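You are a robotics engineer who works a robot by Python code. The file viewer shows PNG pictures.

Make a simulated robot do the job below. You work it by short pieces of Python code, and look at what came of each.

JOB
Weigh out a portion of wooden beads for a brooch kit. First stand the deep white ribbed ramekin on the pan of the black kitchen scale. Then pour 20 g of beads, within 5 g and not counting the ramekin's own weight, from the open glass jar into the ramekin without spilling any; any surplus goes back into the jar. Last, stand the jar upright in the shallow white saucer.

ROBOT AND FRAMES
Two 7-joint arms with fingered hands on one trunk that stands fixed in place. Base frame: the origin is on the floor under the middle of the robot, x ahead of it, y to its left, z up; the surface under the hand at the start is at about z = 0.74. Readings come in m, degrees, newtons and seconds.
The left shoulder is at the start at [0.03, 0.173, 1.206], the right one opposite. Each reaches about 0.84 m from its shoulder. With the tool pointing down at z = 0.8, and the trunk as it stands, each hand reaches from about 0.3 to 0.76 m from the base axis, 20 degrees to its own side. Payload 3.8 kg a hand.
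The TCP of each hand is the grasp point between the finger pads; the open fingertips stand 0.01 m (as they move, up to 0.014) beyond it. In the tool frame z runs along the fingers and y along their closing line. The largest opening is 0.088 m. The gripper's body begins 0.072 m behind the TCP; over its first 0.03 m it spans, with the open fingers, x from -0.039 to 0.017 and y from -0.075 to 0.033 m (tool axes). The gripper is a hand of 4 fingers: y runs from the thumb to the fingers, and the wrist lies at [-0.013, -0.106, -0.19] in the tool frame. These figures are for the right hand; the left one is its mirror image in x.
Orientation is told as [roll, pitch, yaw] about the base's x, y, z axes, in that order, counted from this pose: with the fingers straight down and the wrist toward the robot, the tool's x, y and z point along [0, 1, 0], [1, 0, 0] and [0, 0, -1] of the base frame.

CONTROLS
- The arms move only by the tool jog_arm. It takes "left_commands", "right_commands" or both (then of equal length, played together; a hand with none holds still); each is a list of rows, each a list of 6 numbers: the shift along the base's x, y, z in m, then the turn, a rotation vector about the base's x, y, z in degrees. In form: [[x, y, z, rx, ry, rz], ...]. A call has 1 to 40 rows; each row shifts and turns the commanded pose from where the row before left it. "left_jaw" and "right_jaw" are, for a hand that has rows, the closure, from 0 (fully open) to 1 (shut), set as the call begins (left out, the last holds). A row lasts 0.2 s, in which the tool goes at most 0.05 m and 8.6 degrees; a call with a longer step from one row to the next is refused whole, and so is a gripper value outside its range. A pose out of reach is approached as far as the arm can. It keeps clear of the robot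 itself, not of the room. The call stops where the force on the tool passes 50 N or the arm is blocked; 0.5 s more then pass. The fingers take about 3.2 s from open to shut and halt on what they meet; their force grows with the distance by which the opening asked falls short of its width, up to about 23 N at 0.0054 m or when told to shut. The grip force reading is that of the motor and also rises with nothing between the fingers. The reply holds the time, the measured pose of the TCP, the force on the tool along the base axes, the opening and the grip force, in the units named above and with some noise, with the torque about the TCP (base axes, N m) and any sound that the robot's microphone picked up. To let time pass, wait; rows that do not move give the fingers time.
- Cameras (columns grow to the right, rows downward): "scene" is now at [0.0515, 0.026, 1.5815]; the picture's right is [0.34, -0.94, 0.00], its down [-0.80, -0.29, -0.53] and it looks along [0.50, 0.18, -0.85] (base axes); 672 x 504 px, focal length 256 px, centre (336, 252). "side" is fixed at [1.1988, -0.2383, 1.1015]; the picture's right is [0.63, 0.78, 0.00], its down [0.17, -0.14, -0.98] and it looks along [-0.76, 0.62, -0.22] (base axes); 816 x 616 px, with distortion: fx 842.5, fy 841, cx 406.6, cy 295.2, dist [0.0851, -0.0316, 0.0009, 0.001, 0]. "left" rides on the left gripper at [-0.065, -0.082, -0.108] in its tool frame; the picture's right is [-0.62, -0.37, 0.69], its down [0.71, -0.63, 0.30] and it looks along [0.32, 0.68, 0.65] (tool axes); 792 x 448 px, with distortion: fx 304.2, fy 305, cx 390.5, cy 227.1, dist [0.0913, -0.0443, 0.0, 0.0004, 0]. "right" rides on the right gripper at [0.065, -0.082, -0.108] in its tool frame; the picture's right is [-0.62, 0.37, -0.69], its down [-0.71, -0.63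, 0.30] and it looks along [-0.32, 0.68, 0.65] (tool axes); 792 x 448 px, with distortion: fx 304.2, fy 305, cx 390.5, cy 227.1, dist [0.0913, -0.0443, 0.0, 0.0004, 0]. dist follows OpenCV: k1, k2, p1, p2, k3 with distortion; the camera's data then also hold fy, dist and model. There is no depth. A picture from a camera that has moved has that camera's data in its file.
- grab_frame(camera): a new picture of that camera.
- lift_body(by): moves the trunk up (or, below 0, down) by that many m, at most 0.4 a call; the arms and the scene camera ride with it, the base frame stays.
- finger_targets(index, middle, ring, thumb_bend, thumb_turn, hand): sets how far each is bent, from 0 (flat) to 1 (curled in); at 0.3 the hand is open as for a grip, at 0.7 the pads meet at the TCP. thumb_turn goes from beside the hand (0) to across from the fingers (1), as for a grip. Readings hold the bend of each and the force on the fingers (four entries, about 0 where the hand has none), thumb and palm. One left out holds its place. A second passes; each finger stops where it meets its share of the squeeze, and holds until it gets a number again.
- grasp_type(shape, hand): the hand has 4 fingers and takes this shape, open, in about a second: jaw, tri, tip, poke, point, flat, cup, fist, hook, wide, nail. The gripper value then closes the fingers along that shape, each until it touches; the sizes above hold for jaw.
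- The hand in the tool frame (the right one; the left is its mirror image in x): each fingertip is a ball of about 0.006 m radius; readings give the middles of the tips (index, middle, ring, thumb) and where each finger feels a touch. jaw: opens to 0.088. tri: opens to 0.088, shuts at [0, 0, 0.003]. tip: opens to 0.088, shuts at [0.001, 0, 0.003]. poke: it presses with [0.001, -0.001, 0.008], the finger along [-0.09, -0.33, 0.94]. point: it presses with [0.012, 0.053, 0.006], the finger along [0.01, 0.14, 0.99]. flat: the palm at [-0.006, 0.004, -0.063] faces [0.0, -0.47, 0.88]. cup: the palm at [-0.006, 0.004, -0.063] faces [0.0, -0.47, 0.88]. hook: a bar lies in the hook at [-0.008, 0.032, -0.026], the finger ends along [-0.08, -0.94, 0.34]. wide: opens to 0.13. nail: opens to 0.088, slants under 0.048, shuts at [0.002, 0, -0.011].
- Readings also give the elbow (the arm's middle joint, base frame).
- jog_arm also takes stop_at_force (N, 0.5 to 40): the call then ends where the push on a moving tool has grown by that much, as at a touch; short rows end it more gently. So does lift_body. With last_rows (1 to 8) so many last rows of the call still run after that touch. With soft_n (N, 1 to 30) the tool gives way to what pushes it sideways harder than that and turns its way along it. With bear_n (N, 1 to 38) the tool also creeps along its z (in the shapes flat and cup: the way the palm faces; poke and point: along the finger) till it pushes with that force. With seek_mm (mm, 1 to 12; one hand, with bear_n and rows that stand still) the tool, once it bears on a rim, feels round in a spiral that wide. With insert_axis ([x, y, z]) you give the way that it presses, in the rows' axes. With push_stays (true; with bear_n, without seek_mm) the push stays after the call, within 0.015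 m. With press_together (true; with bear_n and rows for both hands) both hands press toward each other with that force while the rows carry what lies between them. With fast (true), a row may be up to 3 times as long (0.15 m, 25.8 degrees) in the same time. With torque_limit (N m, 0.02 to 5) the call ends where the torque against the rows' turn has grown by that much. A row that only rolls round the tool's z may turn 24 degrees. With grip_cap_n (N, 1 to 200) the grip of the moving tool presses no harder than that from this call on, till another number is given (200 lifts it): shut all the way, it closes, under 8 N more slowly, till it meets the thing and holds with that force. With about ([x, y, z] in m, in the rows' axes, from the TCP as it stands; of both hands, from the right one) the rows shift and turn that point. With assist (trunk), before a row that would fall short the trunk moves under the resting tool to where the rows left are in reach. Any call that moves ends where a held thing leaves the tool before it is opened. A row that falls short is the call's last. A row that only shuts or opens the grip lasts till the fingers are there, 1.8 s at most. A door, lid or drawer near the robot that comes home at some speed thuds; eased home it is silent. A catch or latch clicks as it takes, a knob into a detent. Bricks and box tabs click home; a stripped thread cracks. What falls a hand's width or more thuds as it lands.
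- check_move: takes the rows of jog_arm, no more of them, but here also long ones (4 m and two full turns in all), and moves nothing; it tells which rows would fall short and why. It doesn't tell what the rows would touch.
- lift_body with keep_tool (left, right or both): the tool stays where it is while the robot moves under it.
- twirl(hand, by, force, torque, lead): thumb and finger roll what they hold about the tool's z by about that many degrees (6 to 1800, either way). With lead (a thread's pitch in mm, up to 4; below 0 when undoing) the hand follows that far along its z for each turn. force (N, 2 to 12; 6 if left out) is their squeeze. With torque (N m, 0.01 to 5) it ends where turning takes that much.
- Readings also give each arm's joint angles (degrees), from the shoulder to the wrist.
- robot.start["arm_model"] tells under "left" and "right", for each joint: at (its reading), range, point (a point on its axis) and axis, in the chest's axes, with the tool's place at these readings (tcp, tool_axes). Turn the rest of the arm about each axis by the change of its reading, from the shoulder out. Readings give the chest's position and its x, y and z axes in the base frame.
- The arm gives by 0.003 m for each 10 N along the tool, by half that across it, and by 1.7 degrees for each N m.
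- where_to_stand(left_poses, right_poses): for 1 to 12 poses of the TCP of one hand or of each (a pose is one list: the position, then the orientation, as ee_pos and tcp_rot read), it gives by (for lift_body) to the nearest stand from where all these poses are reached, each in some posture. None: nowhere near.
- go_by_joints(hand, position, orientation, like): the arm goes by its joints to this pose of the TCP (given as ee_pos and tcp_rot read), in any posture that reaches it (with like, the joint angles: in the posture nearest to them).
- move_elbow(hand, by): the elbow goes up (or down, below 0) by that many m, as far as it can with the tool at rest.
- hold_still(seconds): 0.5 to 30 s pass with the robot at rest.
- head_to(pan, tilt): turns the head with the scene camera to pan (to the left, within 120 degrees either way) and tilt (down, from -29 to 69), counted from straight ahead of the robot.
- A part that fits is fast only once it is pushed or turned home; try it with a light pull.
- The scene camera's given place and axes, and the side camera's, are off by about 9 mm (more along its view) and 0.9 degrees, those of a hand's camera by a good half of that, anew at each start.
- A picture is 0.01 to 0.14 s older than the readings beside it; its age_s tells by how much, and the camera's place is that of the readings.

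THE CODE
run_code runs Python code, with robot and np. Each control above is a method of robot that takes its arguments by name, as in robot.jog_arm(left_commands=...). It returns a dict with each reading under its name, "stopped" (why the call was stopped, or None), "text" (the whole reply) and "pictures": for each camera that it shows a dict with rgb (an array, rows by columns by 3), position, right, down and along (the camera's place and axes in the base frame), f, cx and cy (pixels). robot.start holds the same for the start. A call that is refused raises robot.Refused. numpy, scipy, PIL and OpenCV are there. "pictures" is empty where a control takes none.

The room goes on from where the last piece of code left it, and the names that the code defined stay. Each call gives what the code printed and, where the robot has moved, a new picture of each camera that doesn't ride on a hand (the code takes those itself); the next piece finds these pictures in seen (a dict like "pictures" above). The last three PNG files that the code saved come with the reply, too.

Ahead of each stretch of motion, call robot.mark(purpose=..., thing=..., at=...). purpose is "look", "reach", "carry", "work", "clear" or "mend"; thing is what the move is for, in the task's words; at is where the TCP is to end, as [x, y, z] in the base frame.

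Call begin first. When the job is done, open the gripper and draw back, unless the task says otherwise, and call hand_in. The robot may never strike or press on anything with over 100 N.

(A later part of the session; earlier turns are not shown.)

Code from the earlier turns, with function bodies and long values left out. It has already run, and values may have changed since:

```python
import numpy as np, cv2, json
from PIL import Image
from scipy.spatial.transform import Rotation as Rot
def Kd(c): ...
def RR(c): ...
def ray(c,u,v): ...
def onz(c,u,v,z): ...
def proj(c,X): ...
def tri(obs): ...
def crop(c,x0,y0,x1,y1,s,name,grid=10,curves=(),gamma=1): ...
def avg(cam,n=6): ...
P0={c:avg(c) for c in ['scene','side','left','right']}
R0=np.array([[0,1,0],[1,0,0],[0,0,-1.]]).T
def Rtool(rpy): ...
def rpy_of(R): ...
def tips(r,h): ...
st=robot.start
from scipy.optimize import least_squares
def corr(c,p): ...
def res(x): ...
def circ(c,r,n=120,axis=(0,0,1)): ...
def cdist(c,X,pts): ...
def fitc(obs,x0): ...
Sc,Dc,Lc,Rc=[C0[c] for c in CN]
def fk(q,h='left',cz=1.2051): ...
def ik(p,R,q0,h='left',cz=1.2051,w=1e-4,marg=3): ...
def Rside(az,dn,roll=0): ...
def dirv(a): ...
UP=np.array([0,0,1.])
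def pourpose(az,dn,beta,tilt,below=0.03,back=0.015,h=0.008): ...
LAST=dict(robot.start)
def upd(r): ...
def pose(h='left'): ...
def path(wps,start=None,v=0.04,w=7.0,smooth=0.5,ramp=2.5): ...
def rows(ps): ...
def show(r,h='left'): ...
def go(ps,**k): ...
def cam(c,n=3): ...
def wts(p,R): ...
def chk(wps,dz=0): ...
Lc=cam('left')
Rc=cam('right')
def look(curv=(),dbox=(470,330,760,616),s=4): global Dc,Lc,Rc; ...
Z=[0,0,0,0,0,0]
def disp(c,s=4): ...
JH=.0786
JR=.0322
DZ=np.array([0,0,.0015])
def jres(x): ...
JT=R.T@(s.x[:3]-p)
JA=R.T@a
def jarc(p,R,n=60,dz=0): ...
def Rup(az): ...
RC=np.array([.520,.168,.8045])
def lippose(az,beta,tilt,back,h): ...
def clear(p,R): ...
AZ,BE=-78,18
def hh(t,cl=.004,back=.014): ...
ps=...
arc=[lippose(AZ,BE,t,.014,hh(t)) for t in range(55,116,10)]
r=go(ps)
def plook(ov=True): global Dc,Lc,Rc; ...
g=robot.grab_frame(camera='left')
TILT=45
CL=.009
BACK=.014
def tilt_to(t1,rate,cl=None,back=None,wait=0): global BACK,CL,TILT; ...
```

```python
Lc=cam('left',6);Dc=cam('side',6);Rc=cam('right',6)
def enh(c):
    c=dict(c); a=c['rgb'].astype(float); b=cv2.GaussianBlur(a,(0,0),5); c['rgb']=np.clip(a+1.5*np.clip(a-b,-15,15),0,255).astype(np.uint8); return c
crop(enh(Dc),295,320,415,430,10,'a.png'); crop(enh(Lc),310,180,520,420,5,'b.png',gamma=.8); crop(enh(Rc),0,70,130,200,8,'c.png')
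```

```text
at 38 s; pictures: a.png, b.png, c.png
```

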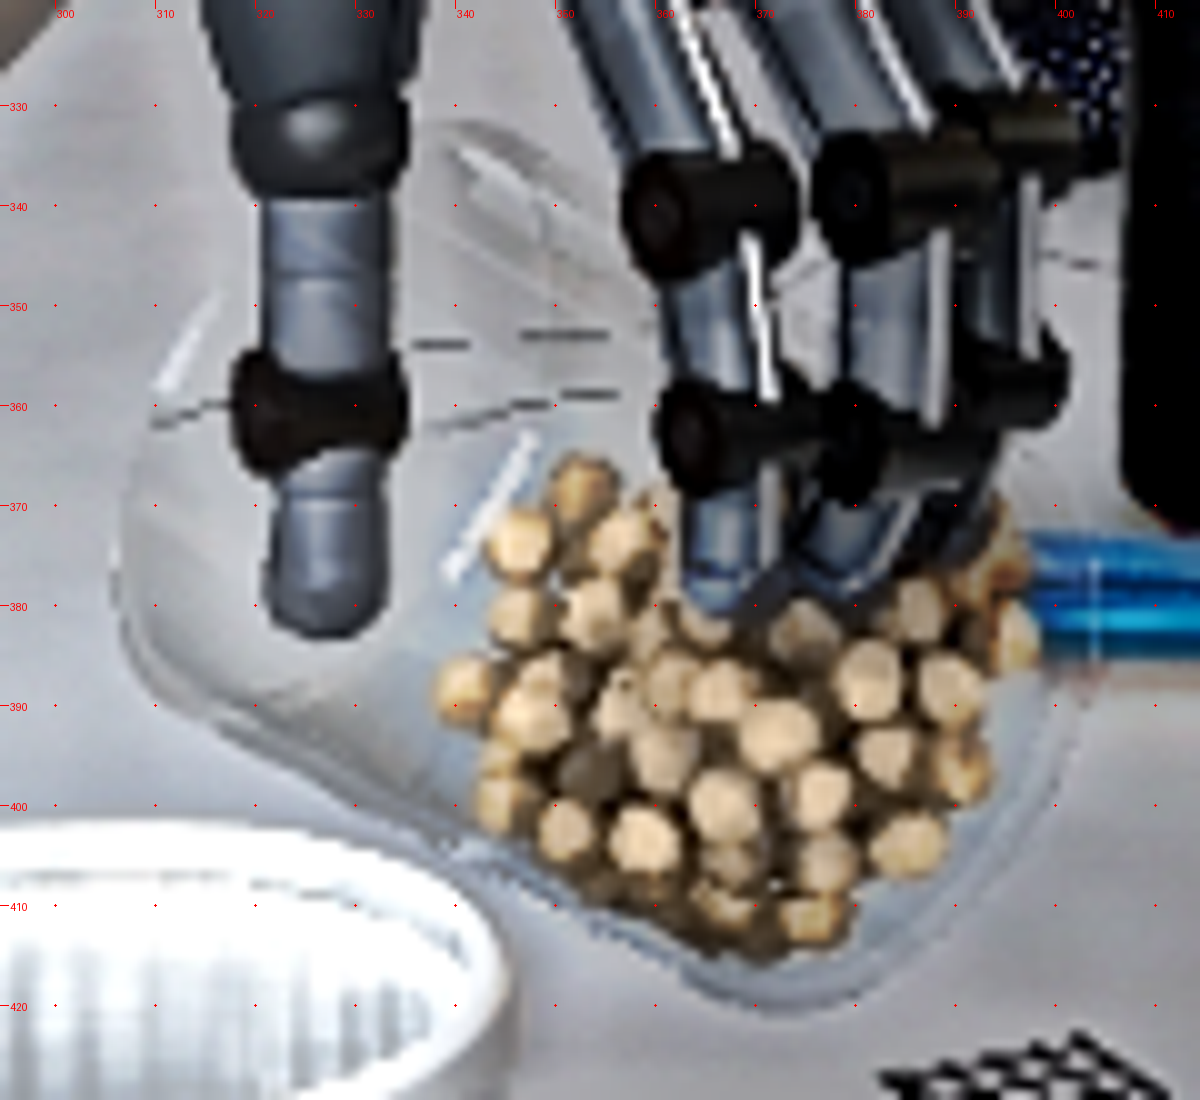

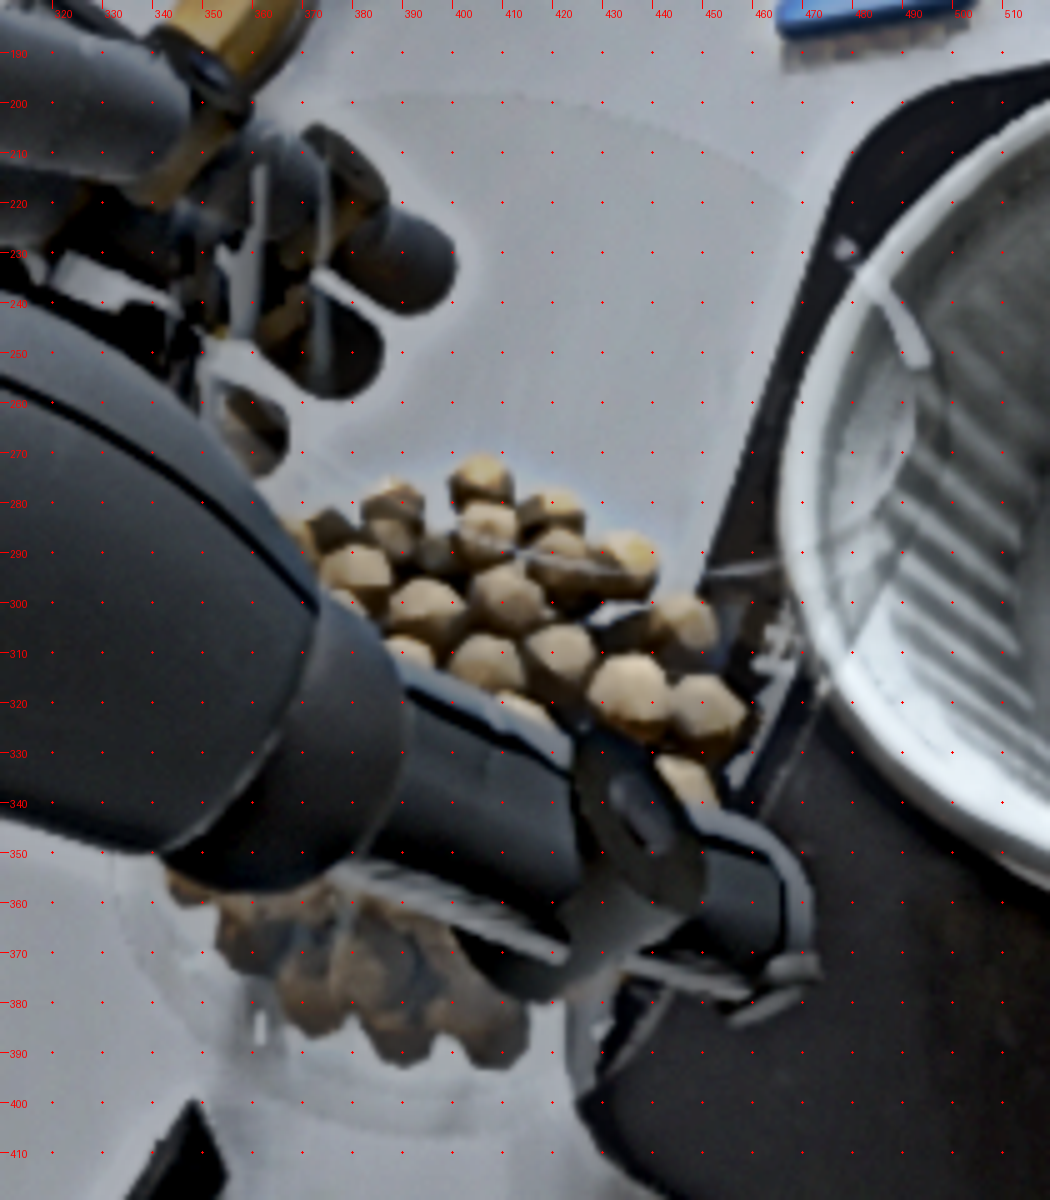

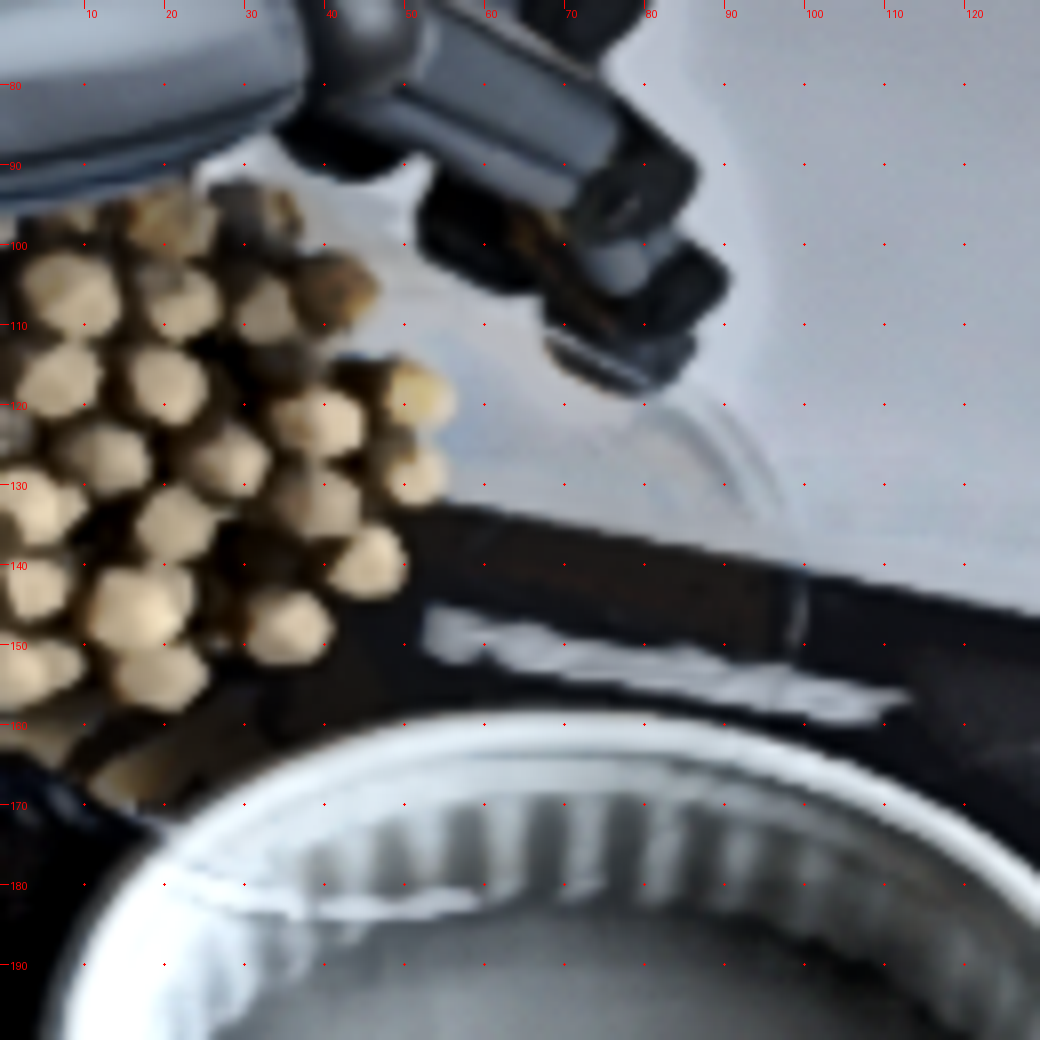

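```python
def refit(top,bot):
    p,R=pose()
    def f(x):
        a=Rot.from_rotvec(x[3:]).apply(R@JA); t=p+R@JT+x[:3]; o=[x[3:]@(R@JA)*100]
        for c,dz,pts in top: o+=cdist(c,circ(t+dz,JR-.0004,axis=a),pts)
        for c,dz,pts in bot: o+=cdist(c,circ(t-JH*a+dz,JR,axis=a),pts)
        return np.array(o)
    s=least_squares(f,np.zeros(6),x_scale=.01,loss='soft_l1'); print('shift',s.x[:3],'turn',np.degrees(s.x[3:]),np.sqrt(np.mean(s.fun**2)))
    return JT+R.T@s.x[:3],R.T@Rot.from_rotvec(s.x[3:]).apply(R@JA)
JT0,JA0=JT.copy(),JA.copy()
JT1,JA1=refit([(Lc,0,[(385,199.5),(405,198),(435,202),(460,213),(479,229),(492,248),(499,268),(460,293.5),(425,293),(402,287),(375,272)]),
 (Dc,DZ,[(306,377),(308,365),(313,353),(340,331.5),(343,370),(309,387),(349,342)]),(Rc,DZ,[(90,121),(97,131),(100,145),(55,182),(40,182.5),(25,180.5)])],
 [(Lc,0,[(333,357),(345,380),(375,402),(400,406.7),(415,405)]),(Dc,DZ,[(373,421.5),(383,419),(393,410),(402,394),(404,380)])])
CMD=lippose(AZ,BE,TILT,BACK,hh(TILT,CL,BACK))
JT,JA=JT1,JA1
plook()
```

```text
shift [ 0.0019 -0.0004  0.0017] turn [-5.6889  1.0666  0.8535] 1.0884727435443406
tilt 54.2 lip along/side/up [-0.0134  0.001   0.0257] clear [0.0031 0.0206 0.8193 0.7842]
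at 38 s; pictures: l.png, d.png
```

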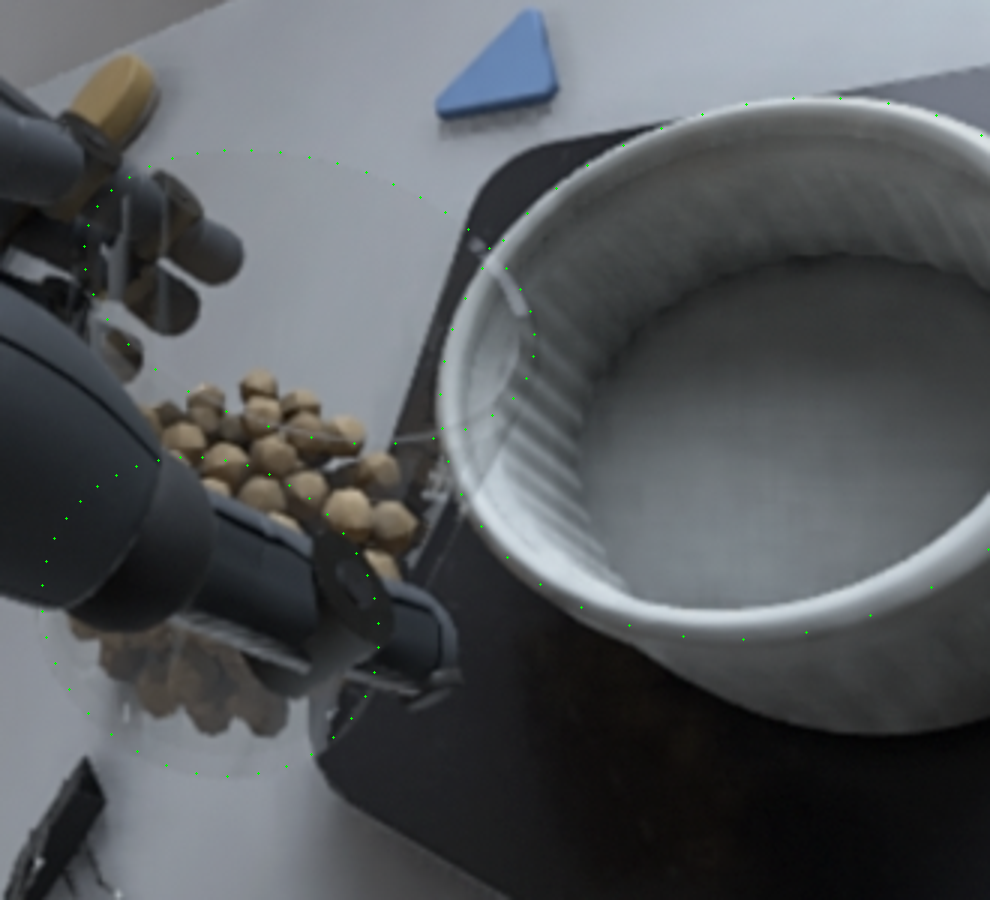

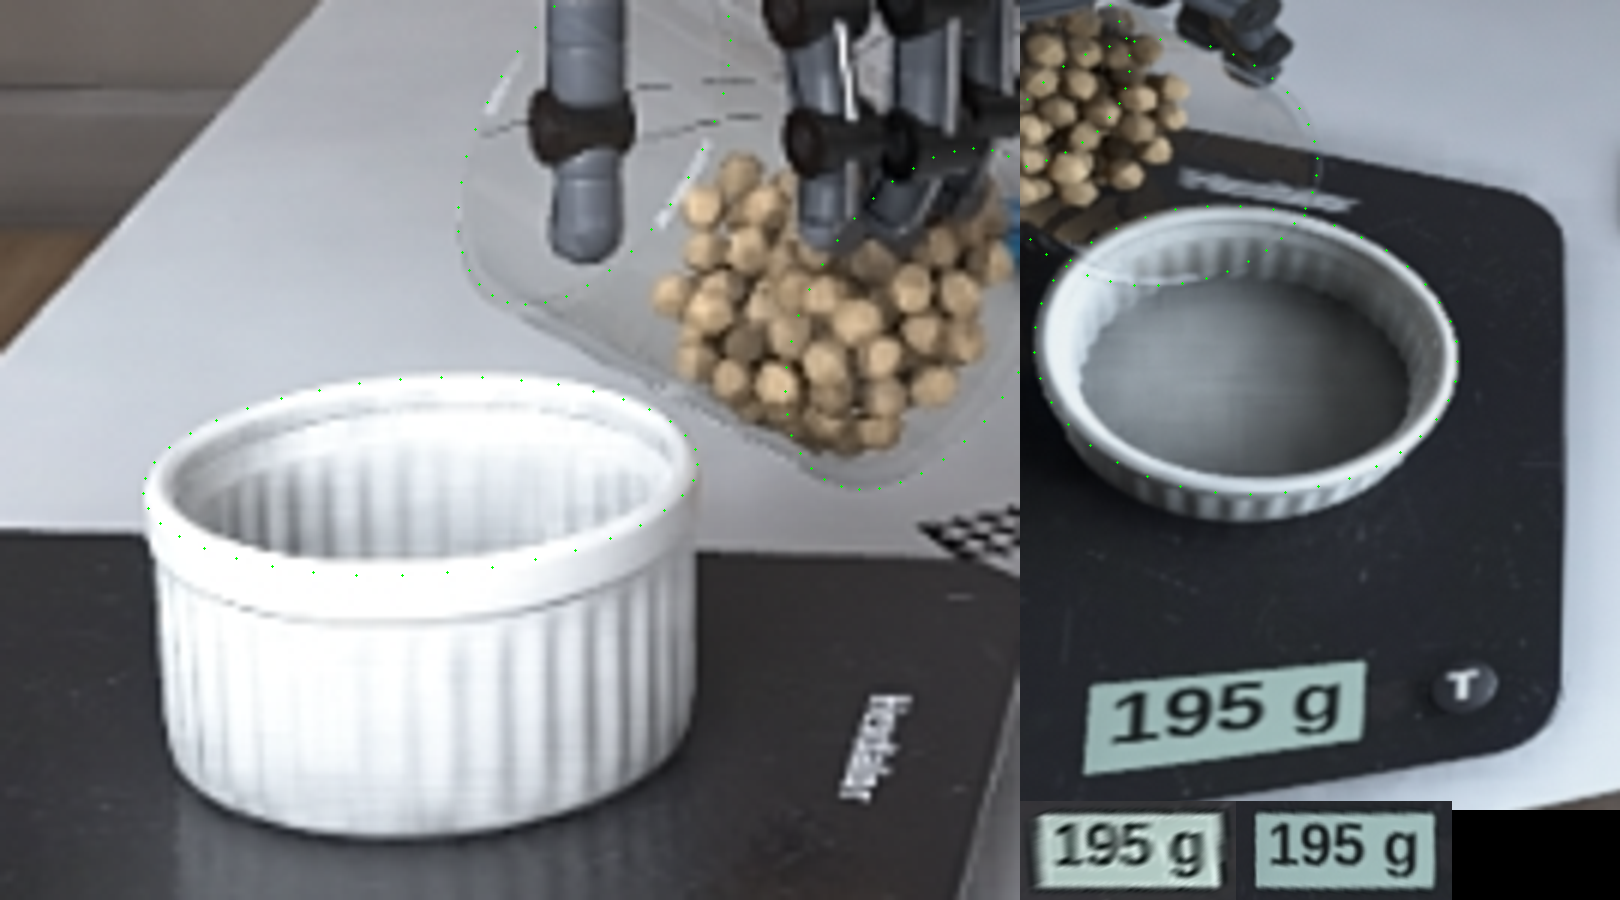

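```python
TILT=54.2; CL=.0035; BACK=.014
def tilt_to(t1,rate,cl=None,back=None,wait=0,**k):
    global TILT,CL,BACK,CMD
    cl=CL if cl is None else cl; back=BACK if back is None else back
    n=max(1,int(np.ceil(abs(t1-TILT)/rate-1e-6))); s=np.linspace(0,1,n+1)
    if n>=5: s=.5*s+.5*(.5-.5*np.cos(np.pi*s))
    a,A=lippose(AZ,BE,TILT,BACK,hh(TILT,CL,BACK)); dp=CMD[0]-a; dr=Rot.from_matrix(CMD[1]@A.T).as_rotvec()
    ps=[]
    for f in s:
        t=TILT+(t1-TILT)*f; b=BACK+(back-BACK)*f
        a,A=lippose(AZ,BE,t,b,hh(t,CL+(cl-CL)*f,b))
        ps.append((a+dp*(1-f),Rot.from_rotvec(dr*(1-f)).as_matrix()@A))
    r=upd(robot.jog_arm(left_commands=rows(ps)+[Z]*wait,**k)); TILT,CL,BACK,CMD=t1,cl,back,ps[-1]
    print('t',r['clock'],'stopped',r['stopped'],'err',np.array(r['left_ee_pos'])-ps[-1][0],r['left_grip_force'],r['left_finger forces'],[l for l in r['text'].split('\n') if not l.startswith(('left','right','chest','head','trunk','clock'))])
    return r
Lprev=Lc
tilt_to(63,1.0,cl=.005,back=.015,left_jaw=1.0,grip_cap_n=22); plook(); print(LAST['left_touch'])
```

```text
t 39.8 stopped None err [-0.001   0.0014 -0.0019] 21.7 [7.0, 10.8, 1.6, 0.0, 19.9, 0.0] []
tilt 62.7 lip along/side/up [-0.0162 -0.0009  0.0187] clear [0.0041 0.0214 0.8175 0.7872]
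[[-0.005, 0.0274, 0.0046], [0.0087, 0.0294, 0.003], [0.0219, 0.0261, 0.0017], [-0.0006, -0.0341, -0.0134]]
at 41 s; pictures: scene, side, l.png, d.png
```

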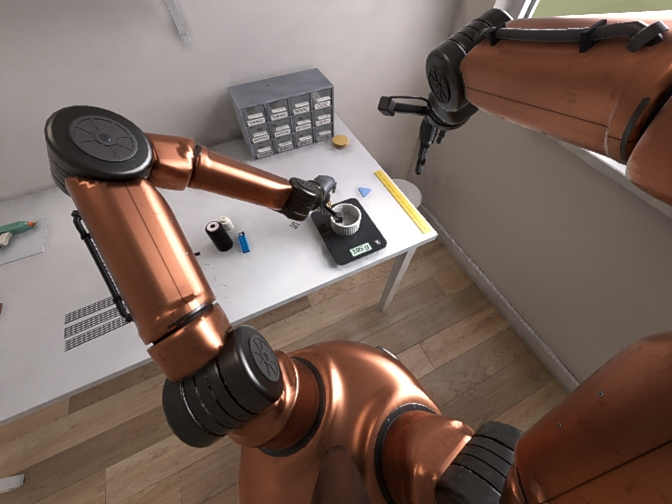

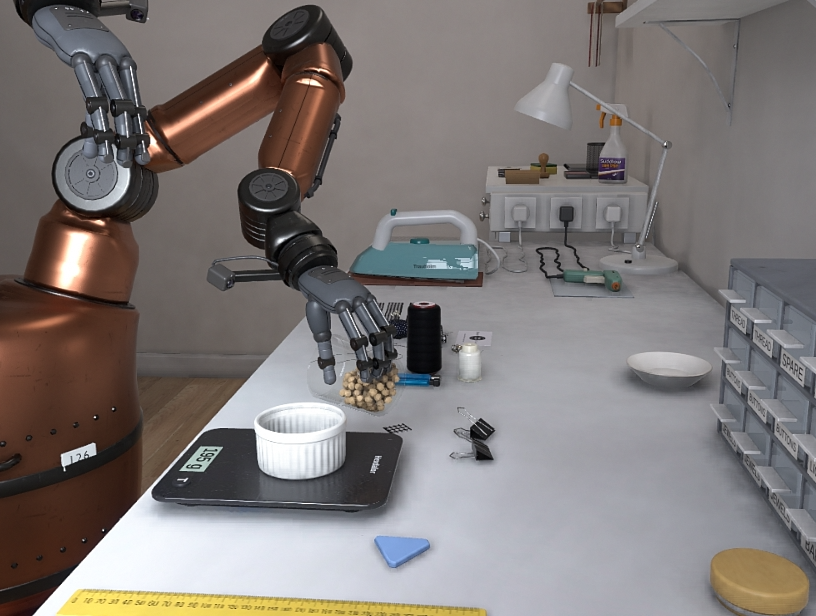

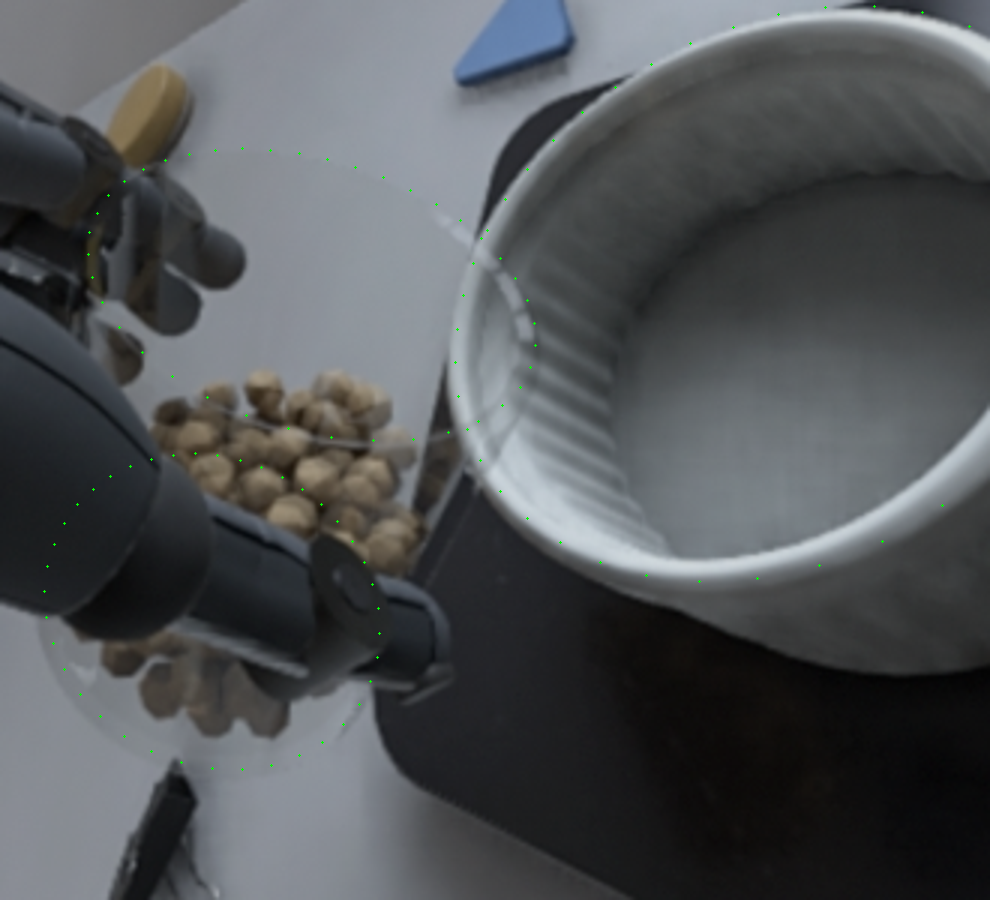

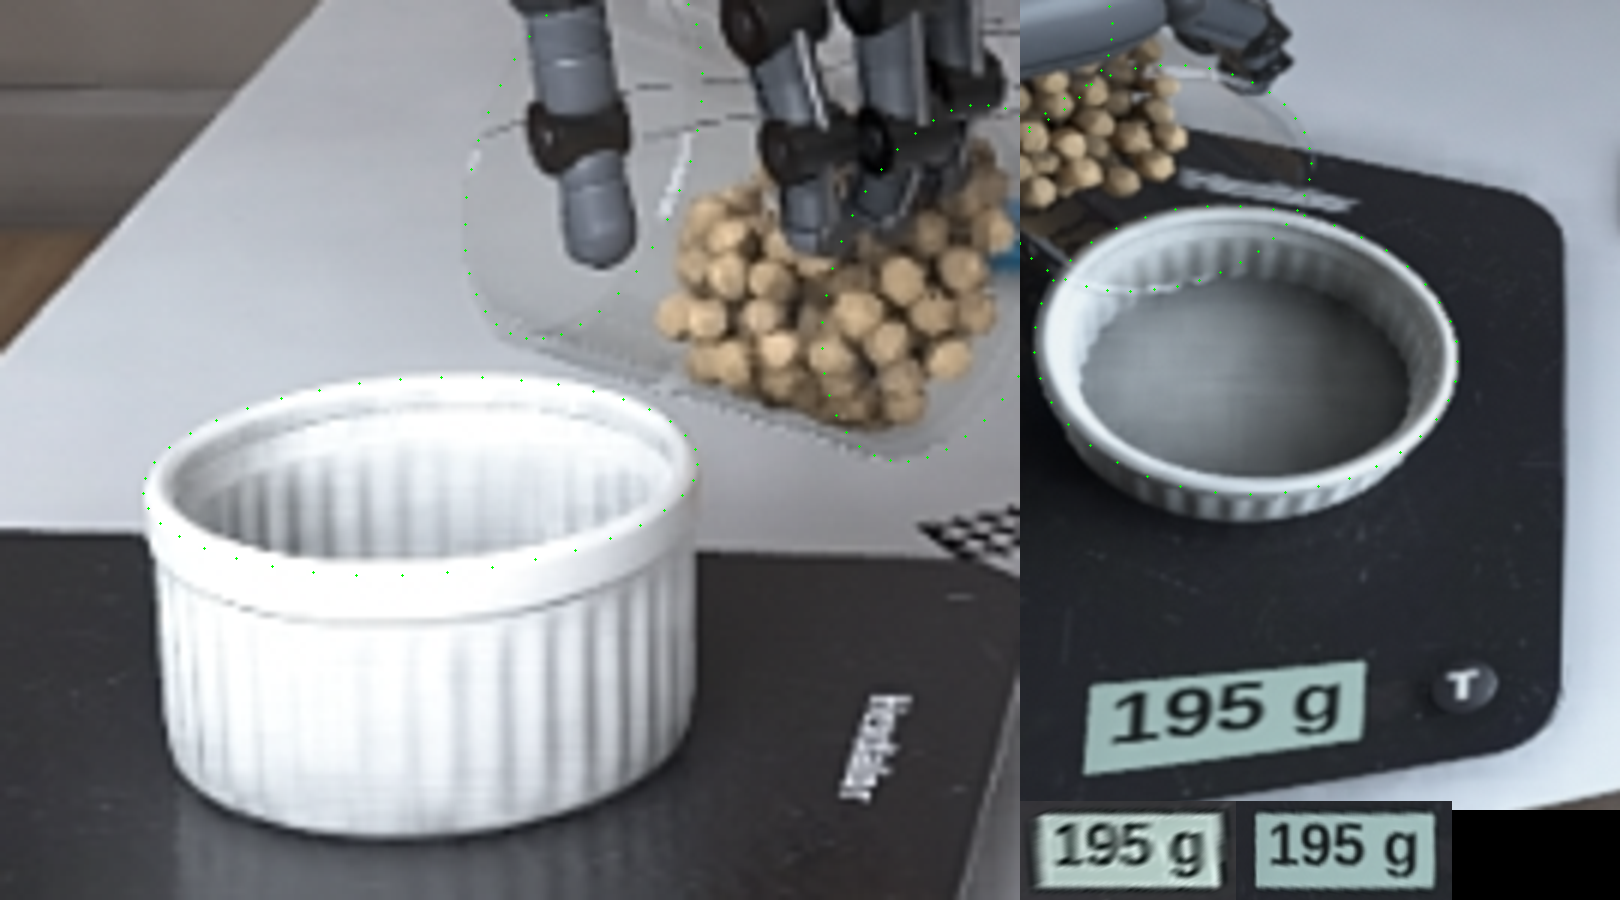

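```python
def plook(ov=True):
    global Lc,Dc,Rc
    Lc=cam('left',2);Dc=cam('side',2);Rc=cam('right',2); p,R=pose()
    u=dirv(AZ-BE); a=R@JA; d=-(UP-a*a[2]); d/=np.linalg.norm(d); lip=p+R@JT+JR*d-RC
    print('tilt',round(np.degrees(np.arccos(a[2])),1),'lip along/side/up',np.round([lip@u,lip@np.cross(UP,u),lip[2]],4),'clear',clear(p,R),LAST['left_joint angles'])
    cv=(jarc(p,R,40)) if ov else []
    A=crop(Lc,320,110,680,430,2,'/tmp/x.jpg',grid=0,curves=cv,gamma=.75)
    B=crop(Dc,245,325,415,485,4,'/tmp/x.jpg',grid=0,curves=[c+DZ for c in cv])
    Cc=crop(Rc,0,90,160,270,3,'/tmp/x.jpg',grid=0,curves=[c+DZ for c in cv])
    im=Image.new('RGB',(1880,640)); im.paste(A,(0,0)); im.paste(B,(720,0)); im.paste(Cc,(1400,0)); im.paste(Image.fromarray(np.hstack([disp(Dc,3),disp(Rc,3)])),(1400,540))
    im.save('d.png')
tilt_to(72,1.0,wait=1); plook()
```

```text
t 42.9 stopped None err [-0.0006  0.0004 -0.0026] 21.9 [7.6, 10.7, 1.5, 0.0, 20.2, 0.0] []
tilt 71.8 lip along/side/up [-0.0153 -0.0005  0.0122] clear [0.0029 0.0199 0.817  0.7922] [42.8, 40.5, 44.6, 127.1, 32.5, -51.5, -76.3]
at 43 s; pictures: scene, side, d.png
```

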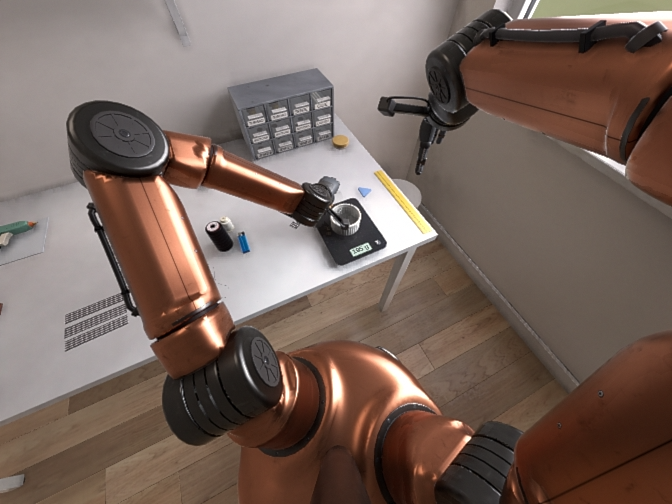

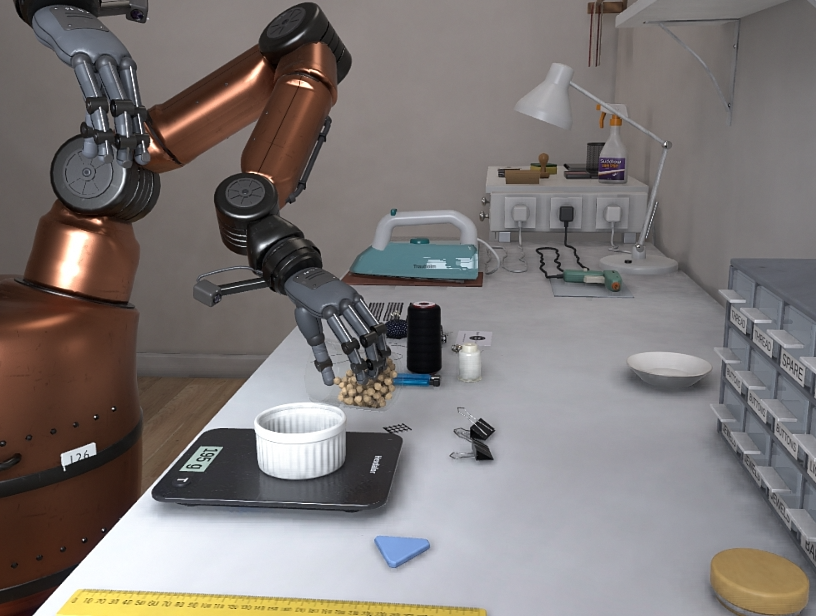

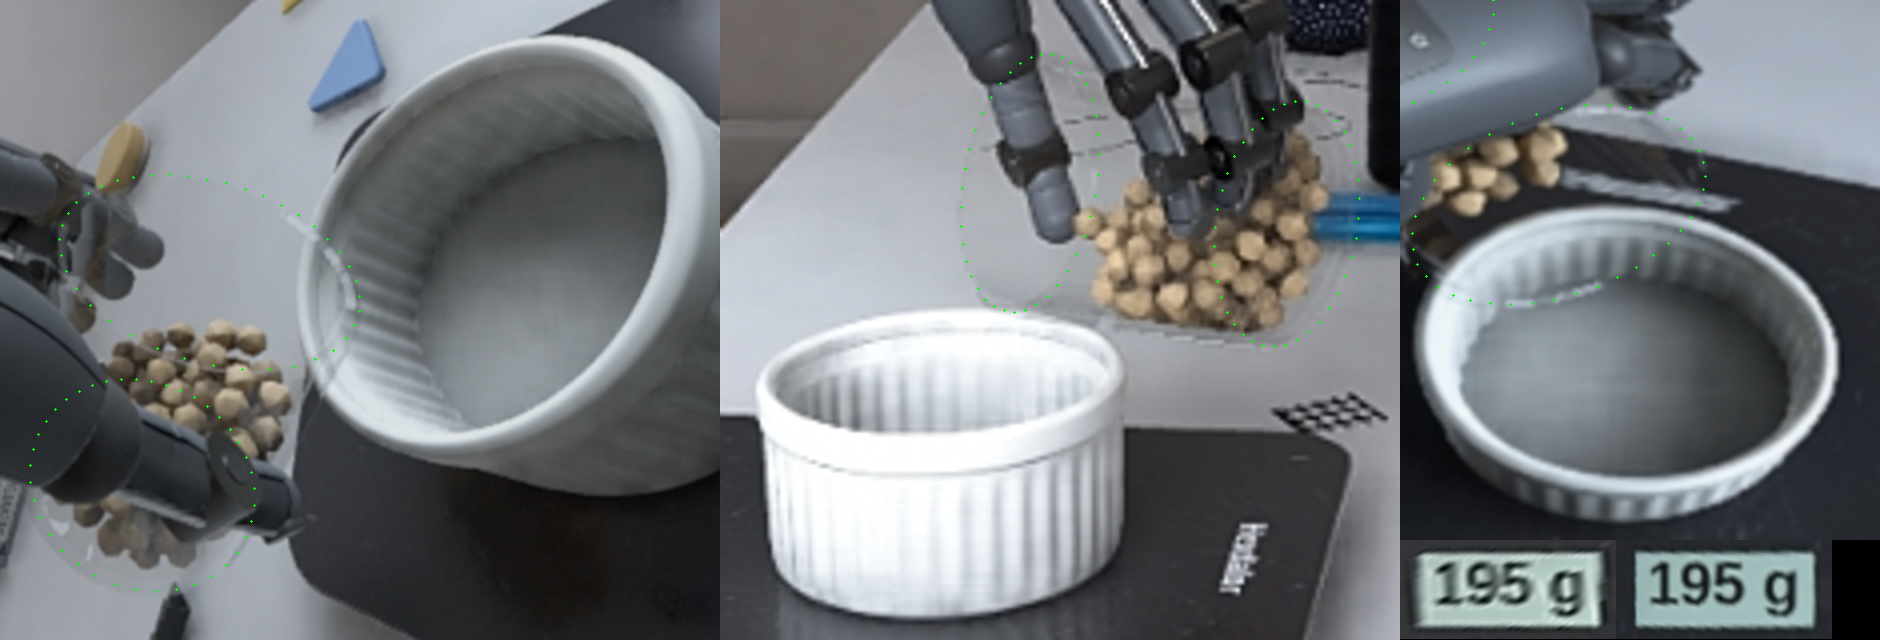

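```python
tilt_to(80,0.9,cl=.006,wait=1); plook()
```

```text
t 45.7 stopped None err [ 0.0006  0.0011 -0.0006] 22.5 [7.4, 10.2, 1.2, 0.1, 19.0, 0.0] []
tilt 79.9 lip along/side/up [-0.016   0.0006  0.0107] clear [0.0058 0.0217 0.8203 0.8014] [37.0, 41.4, 41.4, 127.9, 33.1, -59.8, -79.6]
at 46 s; pictures: scene, side, d.png
```

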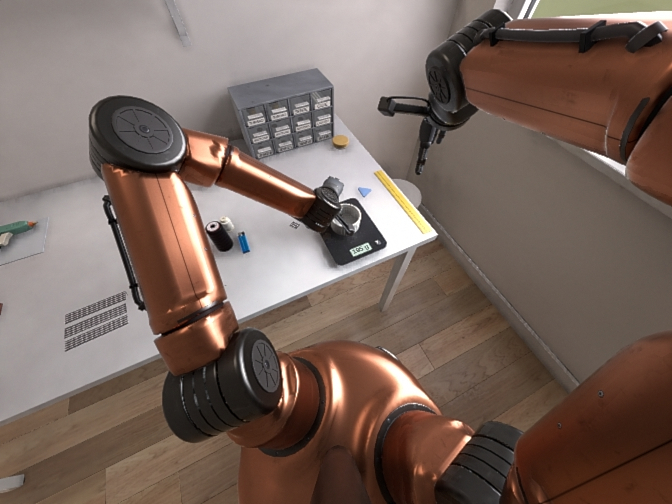

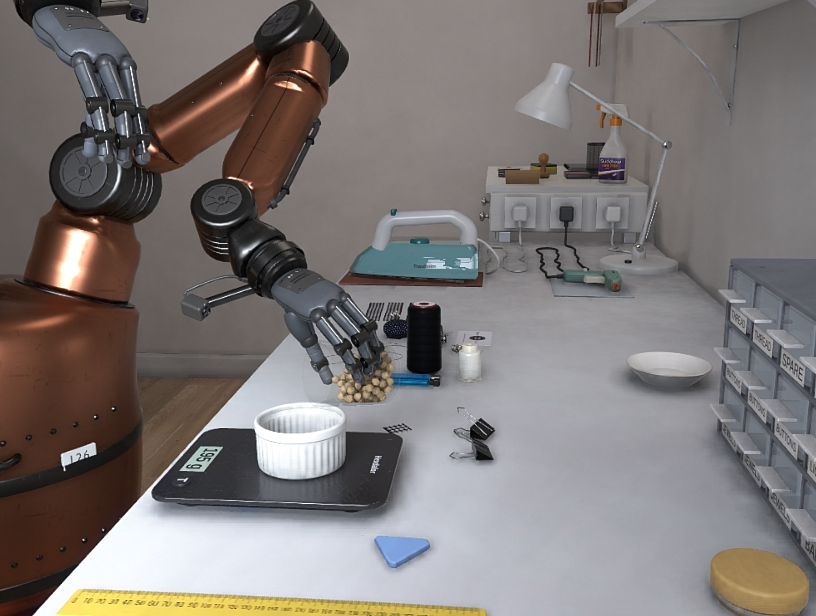

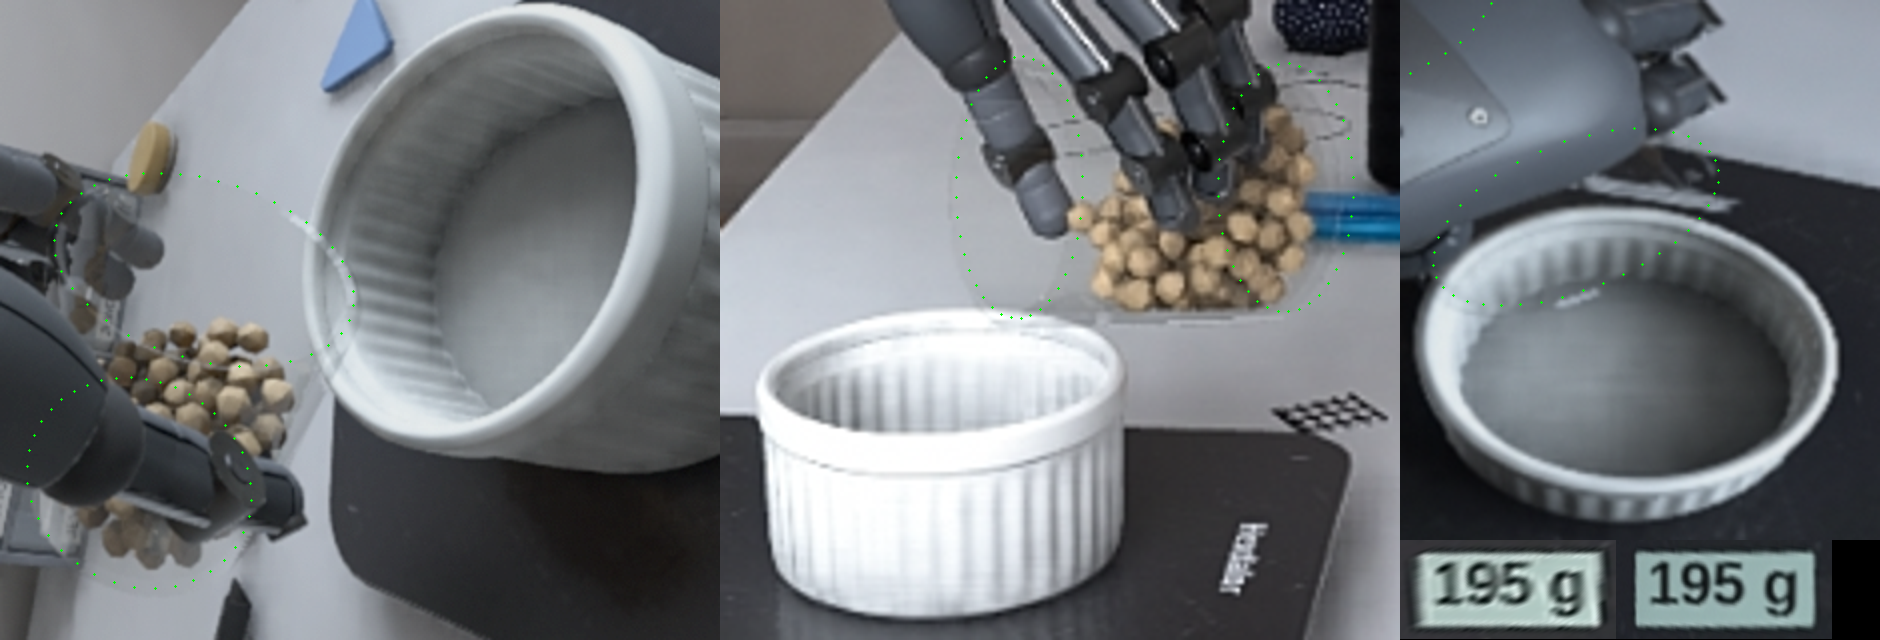

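```python
tilt_to(87,0.8,cl=.0055,wait=1); plook()
```

```text
t 47.7 stopped None err [ 0.0005  0.0013 -0.0013] 21.6 [7.1, 11.0, 1.8, 0.0, 20.0, 0.0] []
tilt 86.9 lip along/side/up [-0.0163  0.0005  0.0058] clear [0.0043 0.0204 0.8196 0.8061] [32.1, 43.0, 38.6, 128.0, 33.8, -66.6, -82.9]
at 48 s; pictures: scene, side, d.png
```

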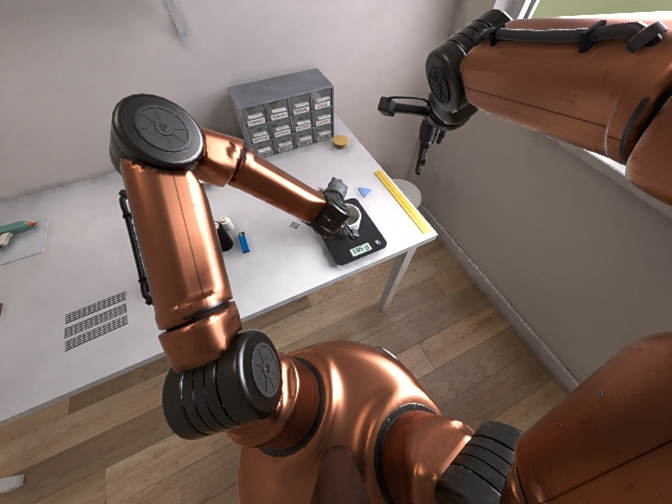

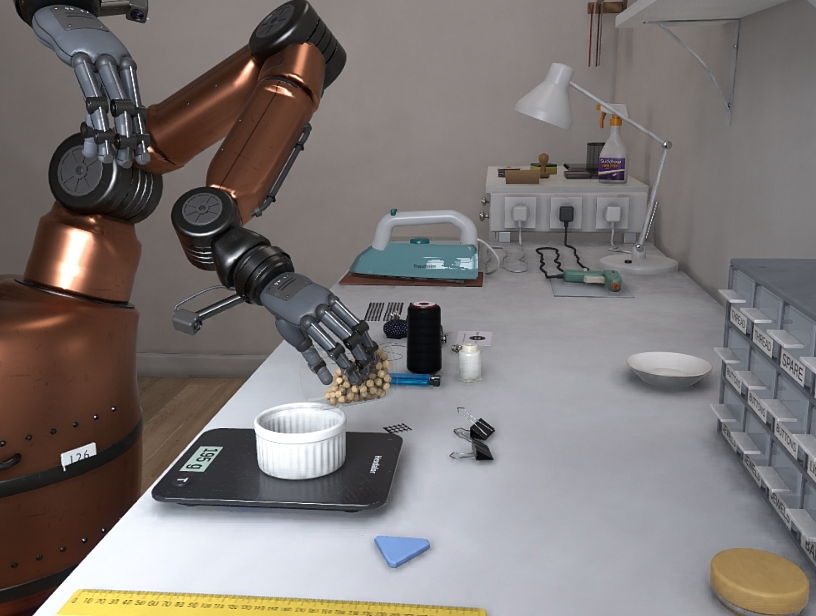

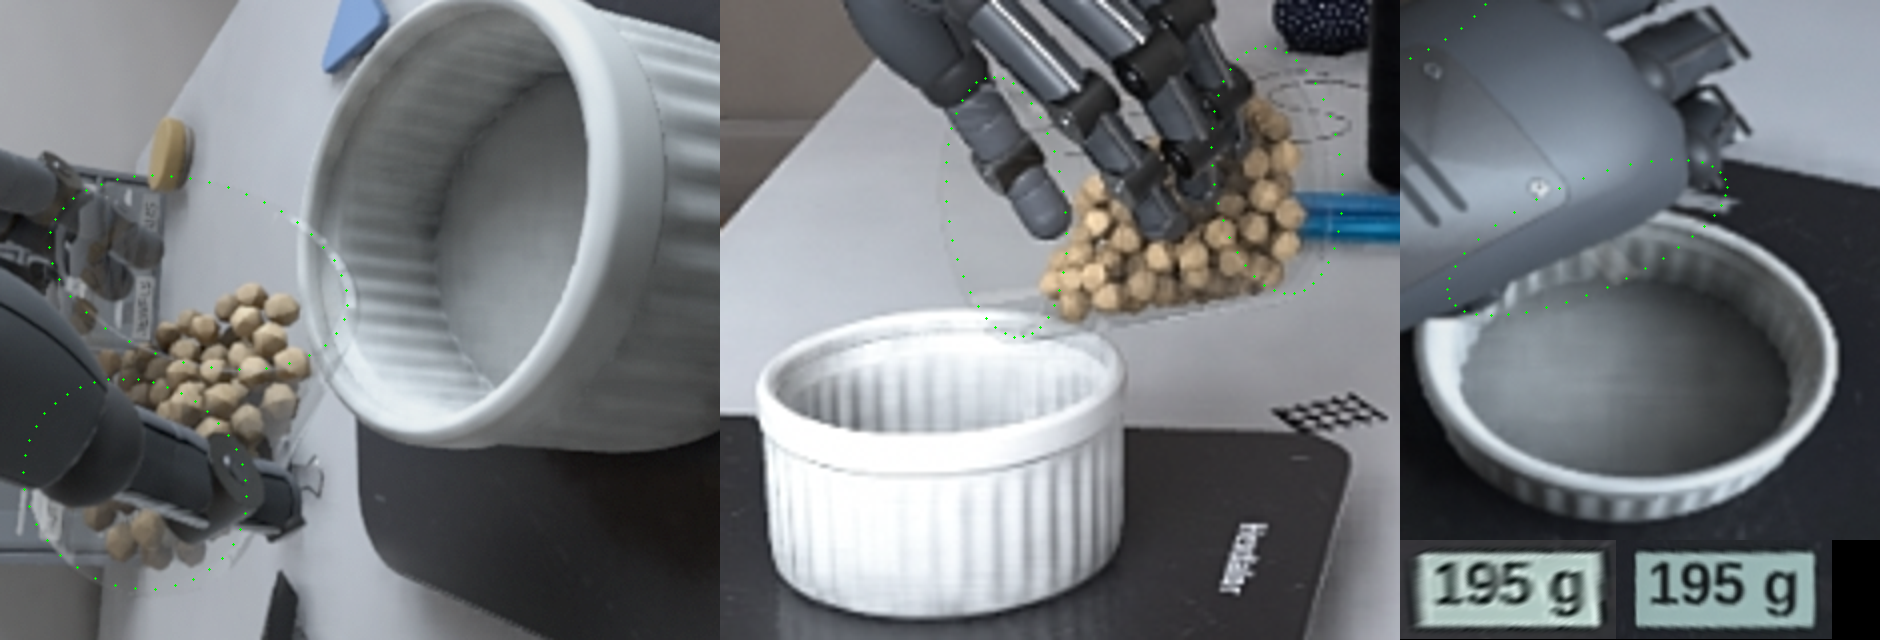

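```python
tilt_to(91,0.6,cl=.005,back=.009,wait=1); plook()
```

```text
t 50.0 stopped None err [ 0.0001  0.0007 -0.0029] 21.8 [7.0, 11.1, 2.2, 0.0, 20.5, 0.0] []
tilt 90.9 lip along/side/up [-0.0097  0.0002  0.0021] clear [0.0027 0.0161 0.8181 0.8067] [28.3, 44.7, 36.9, 128.0, 34.4, -71.8, -84.4]
at 50 s; pictures: scene, side, d.png
```

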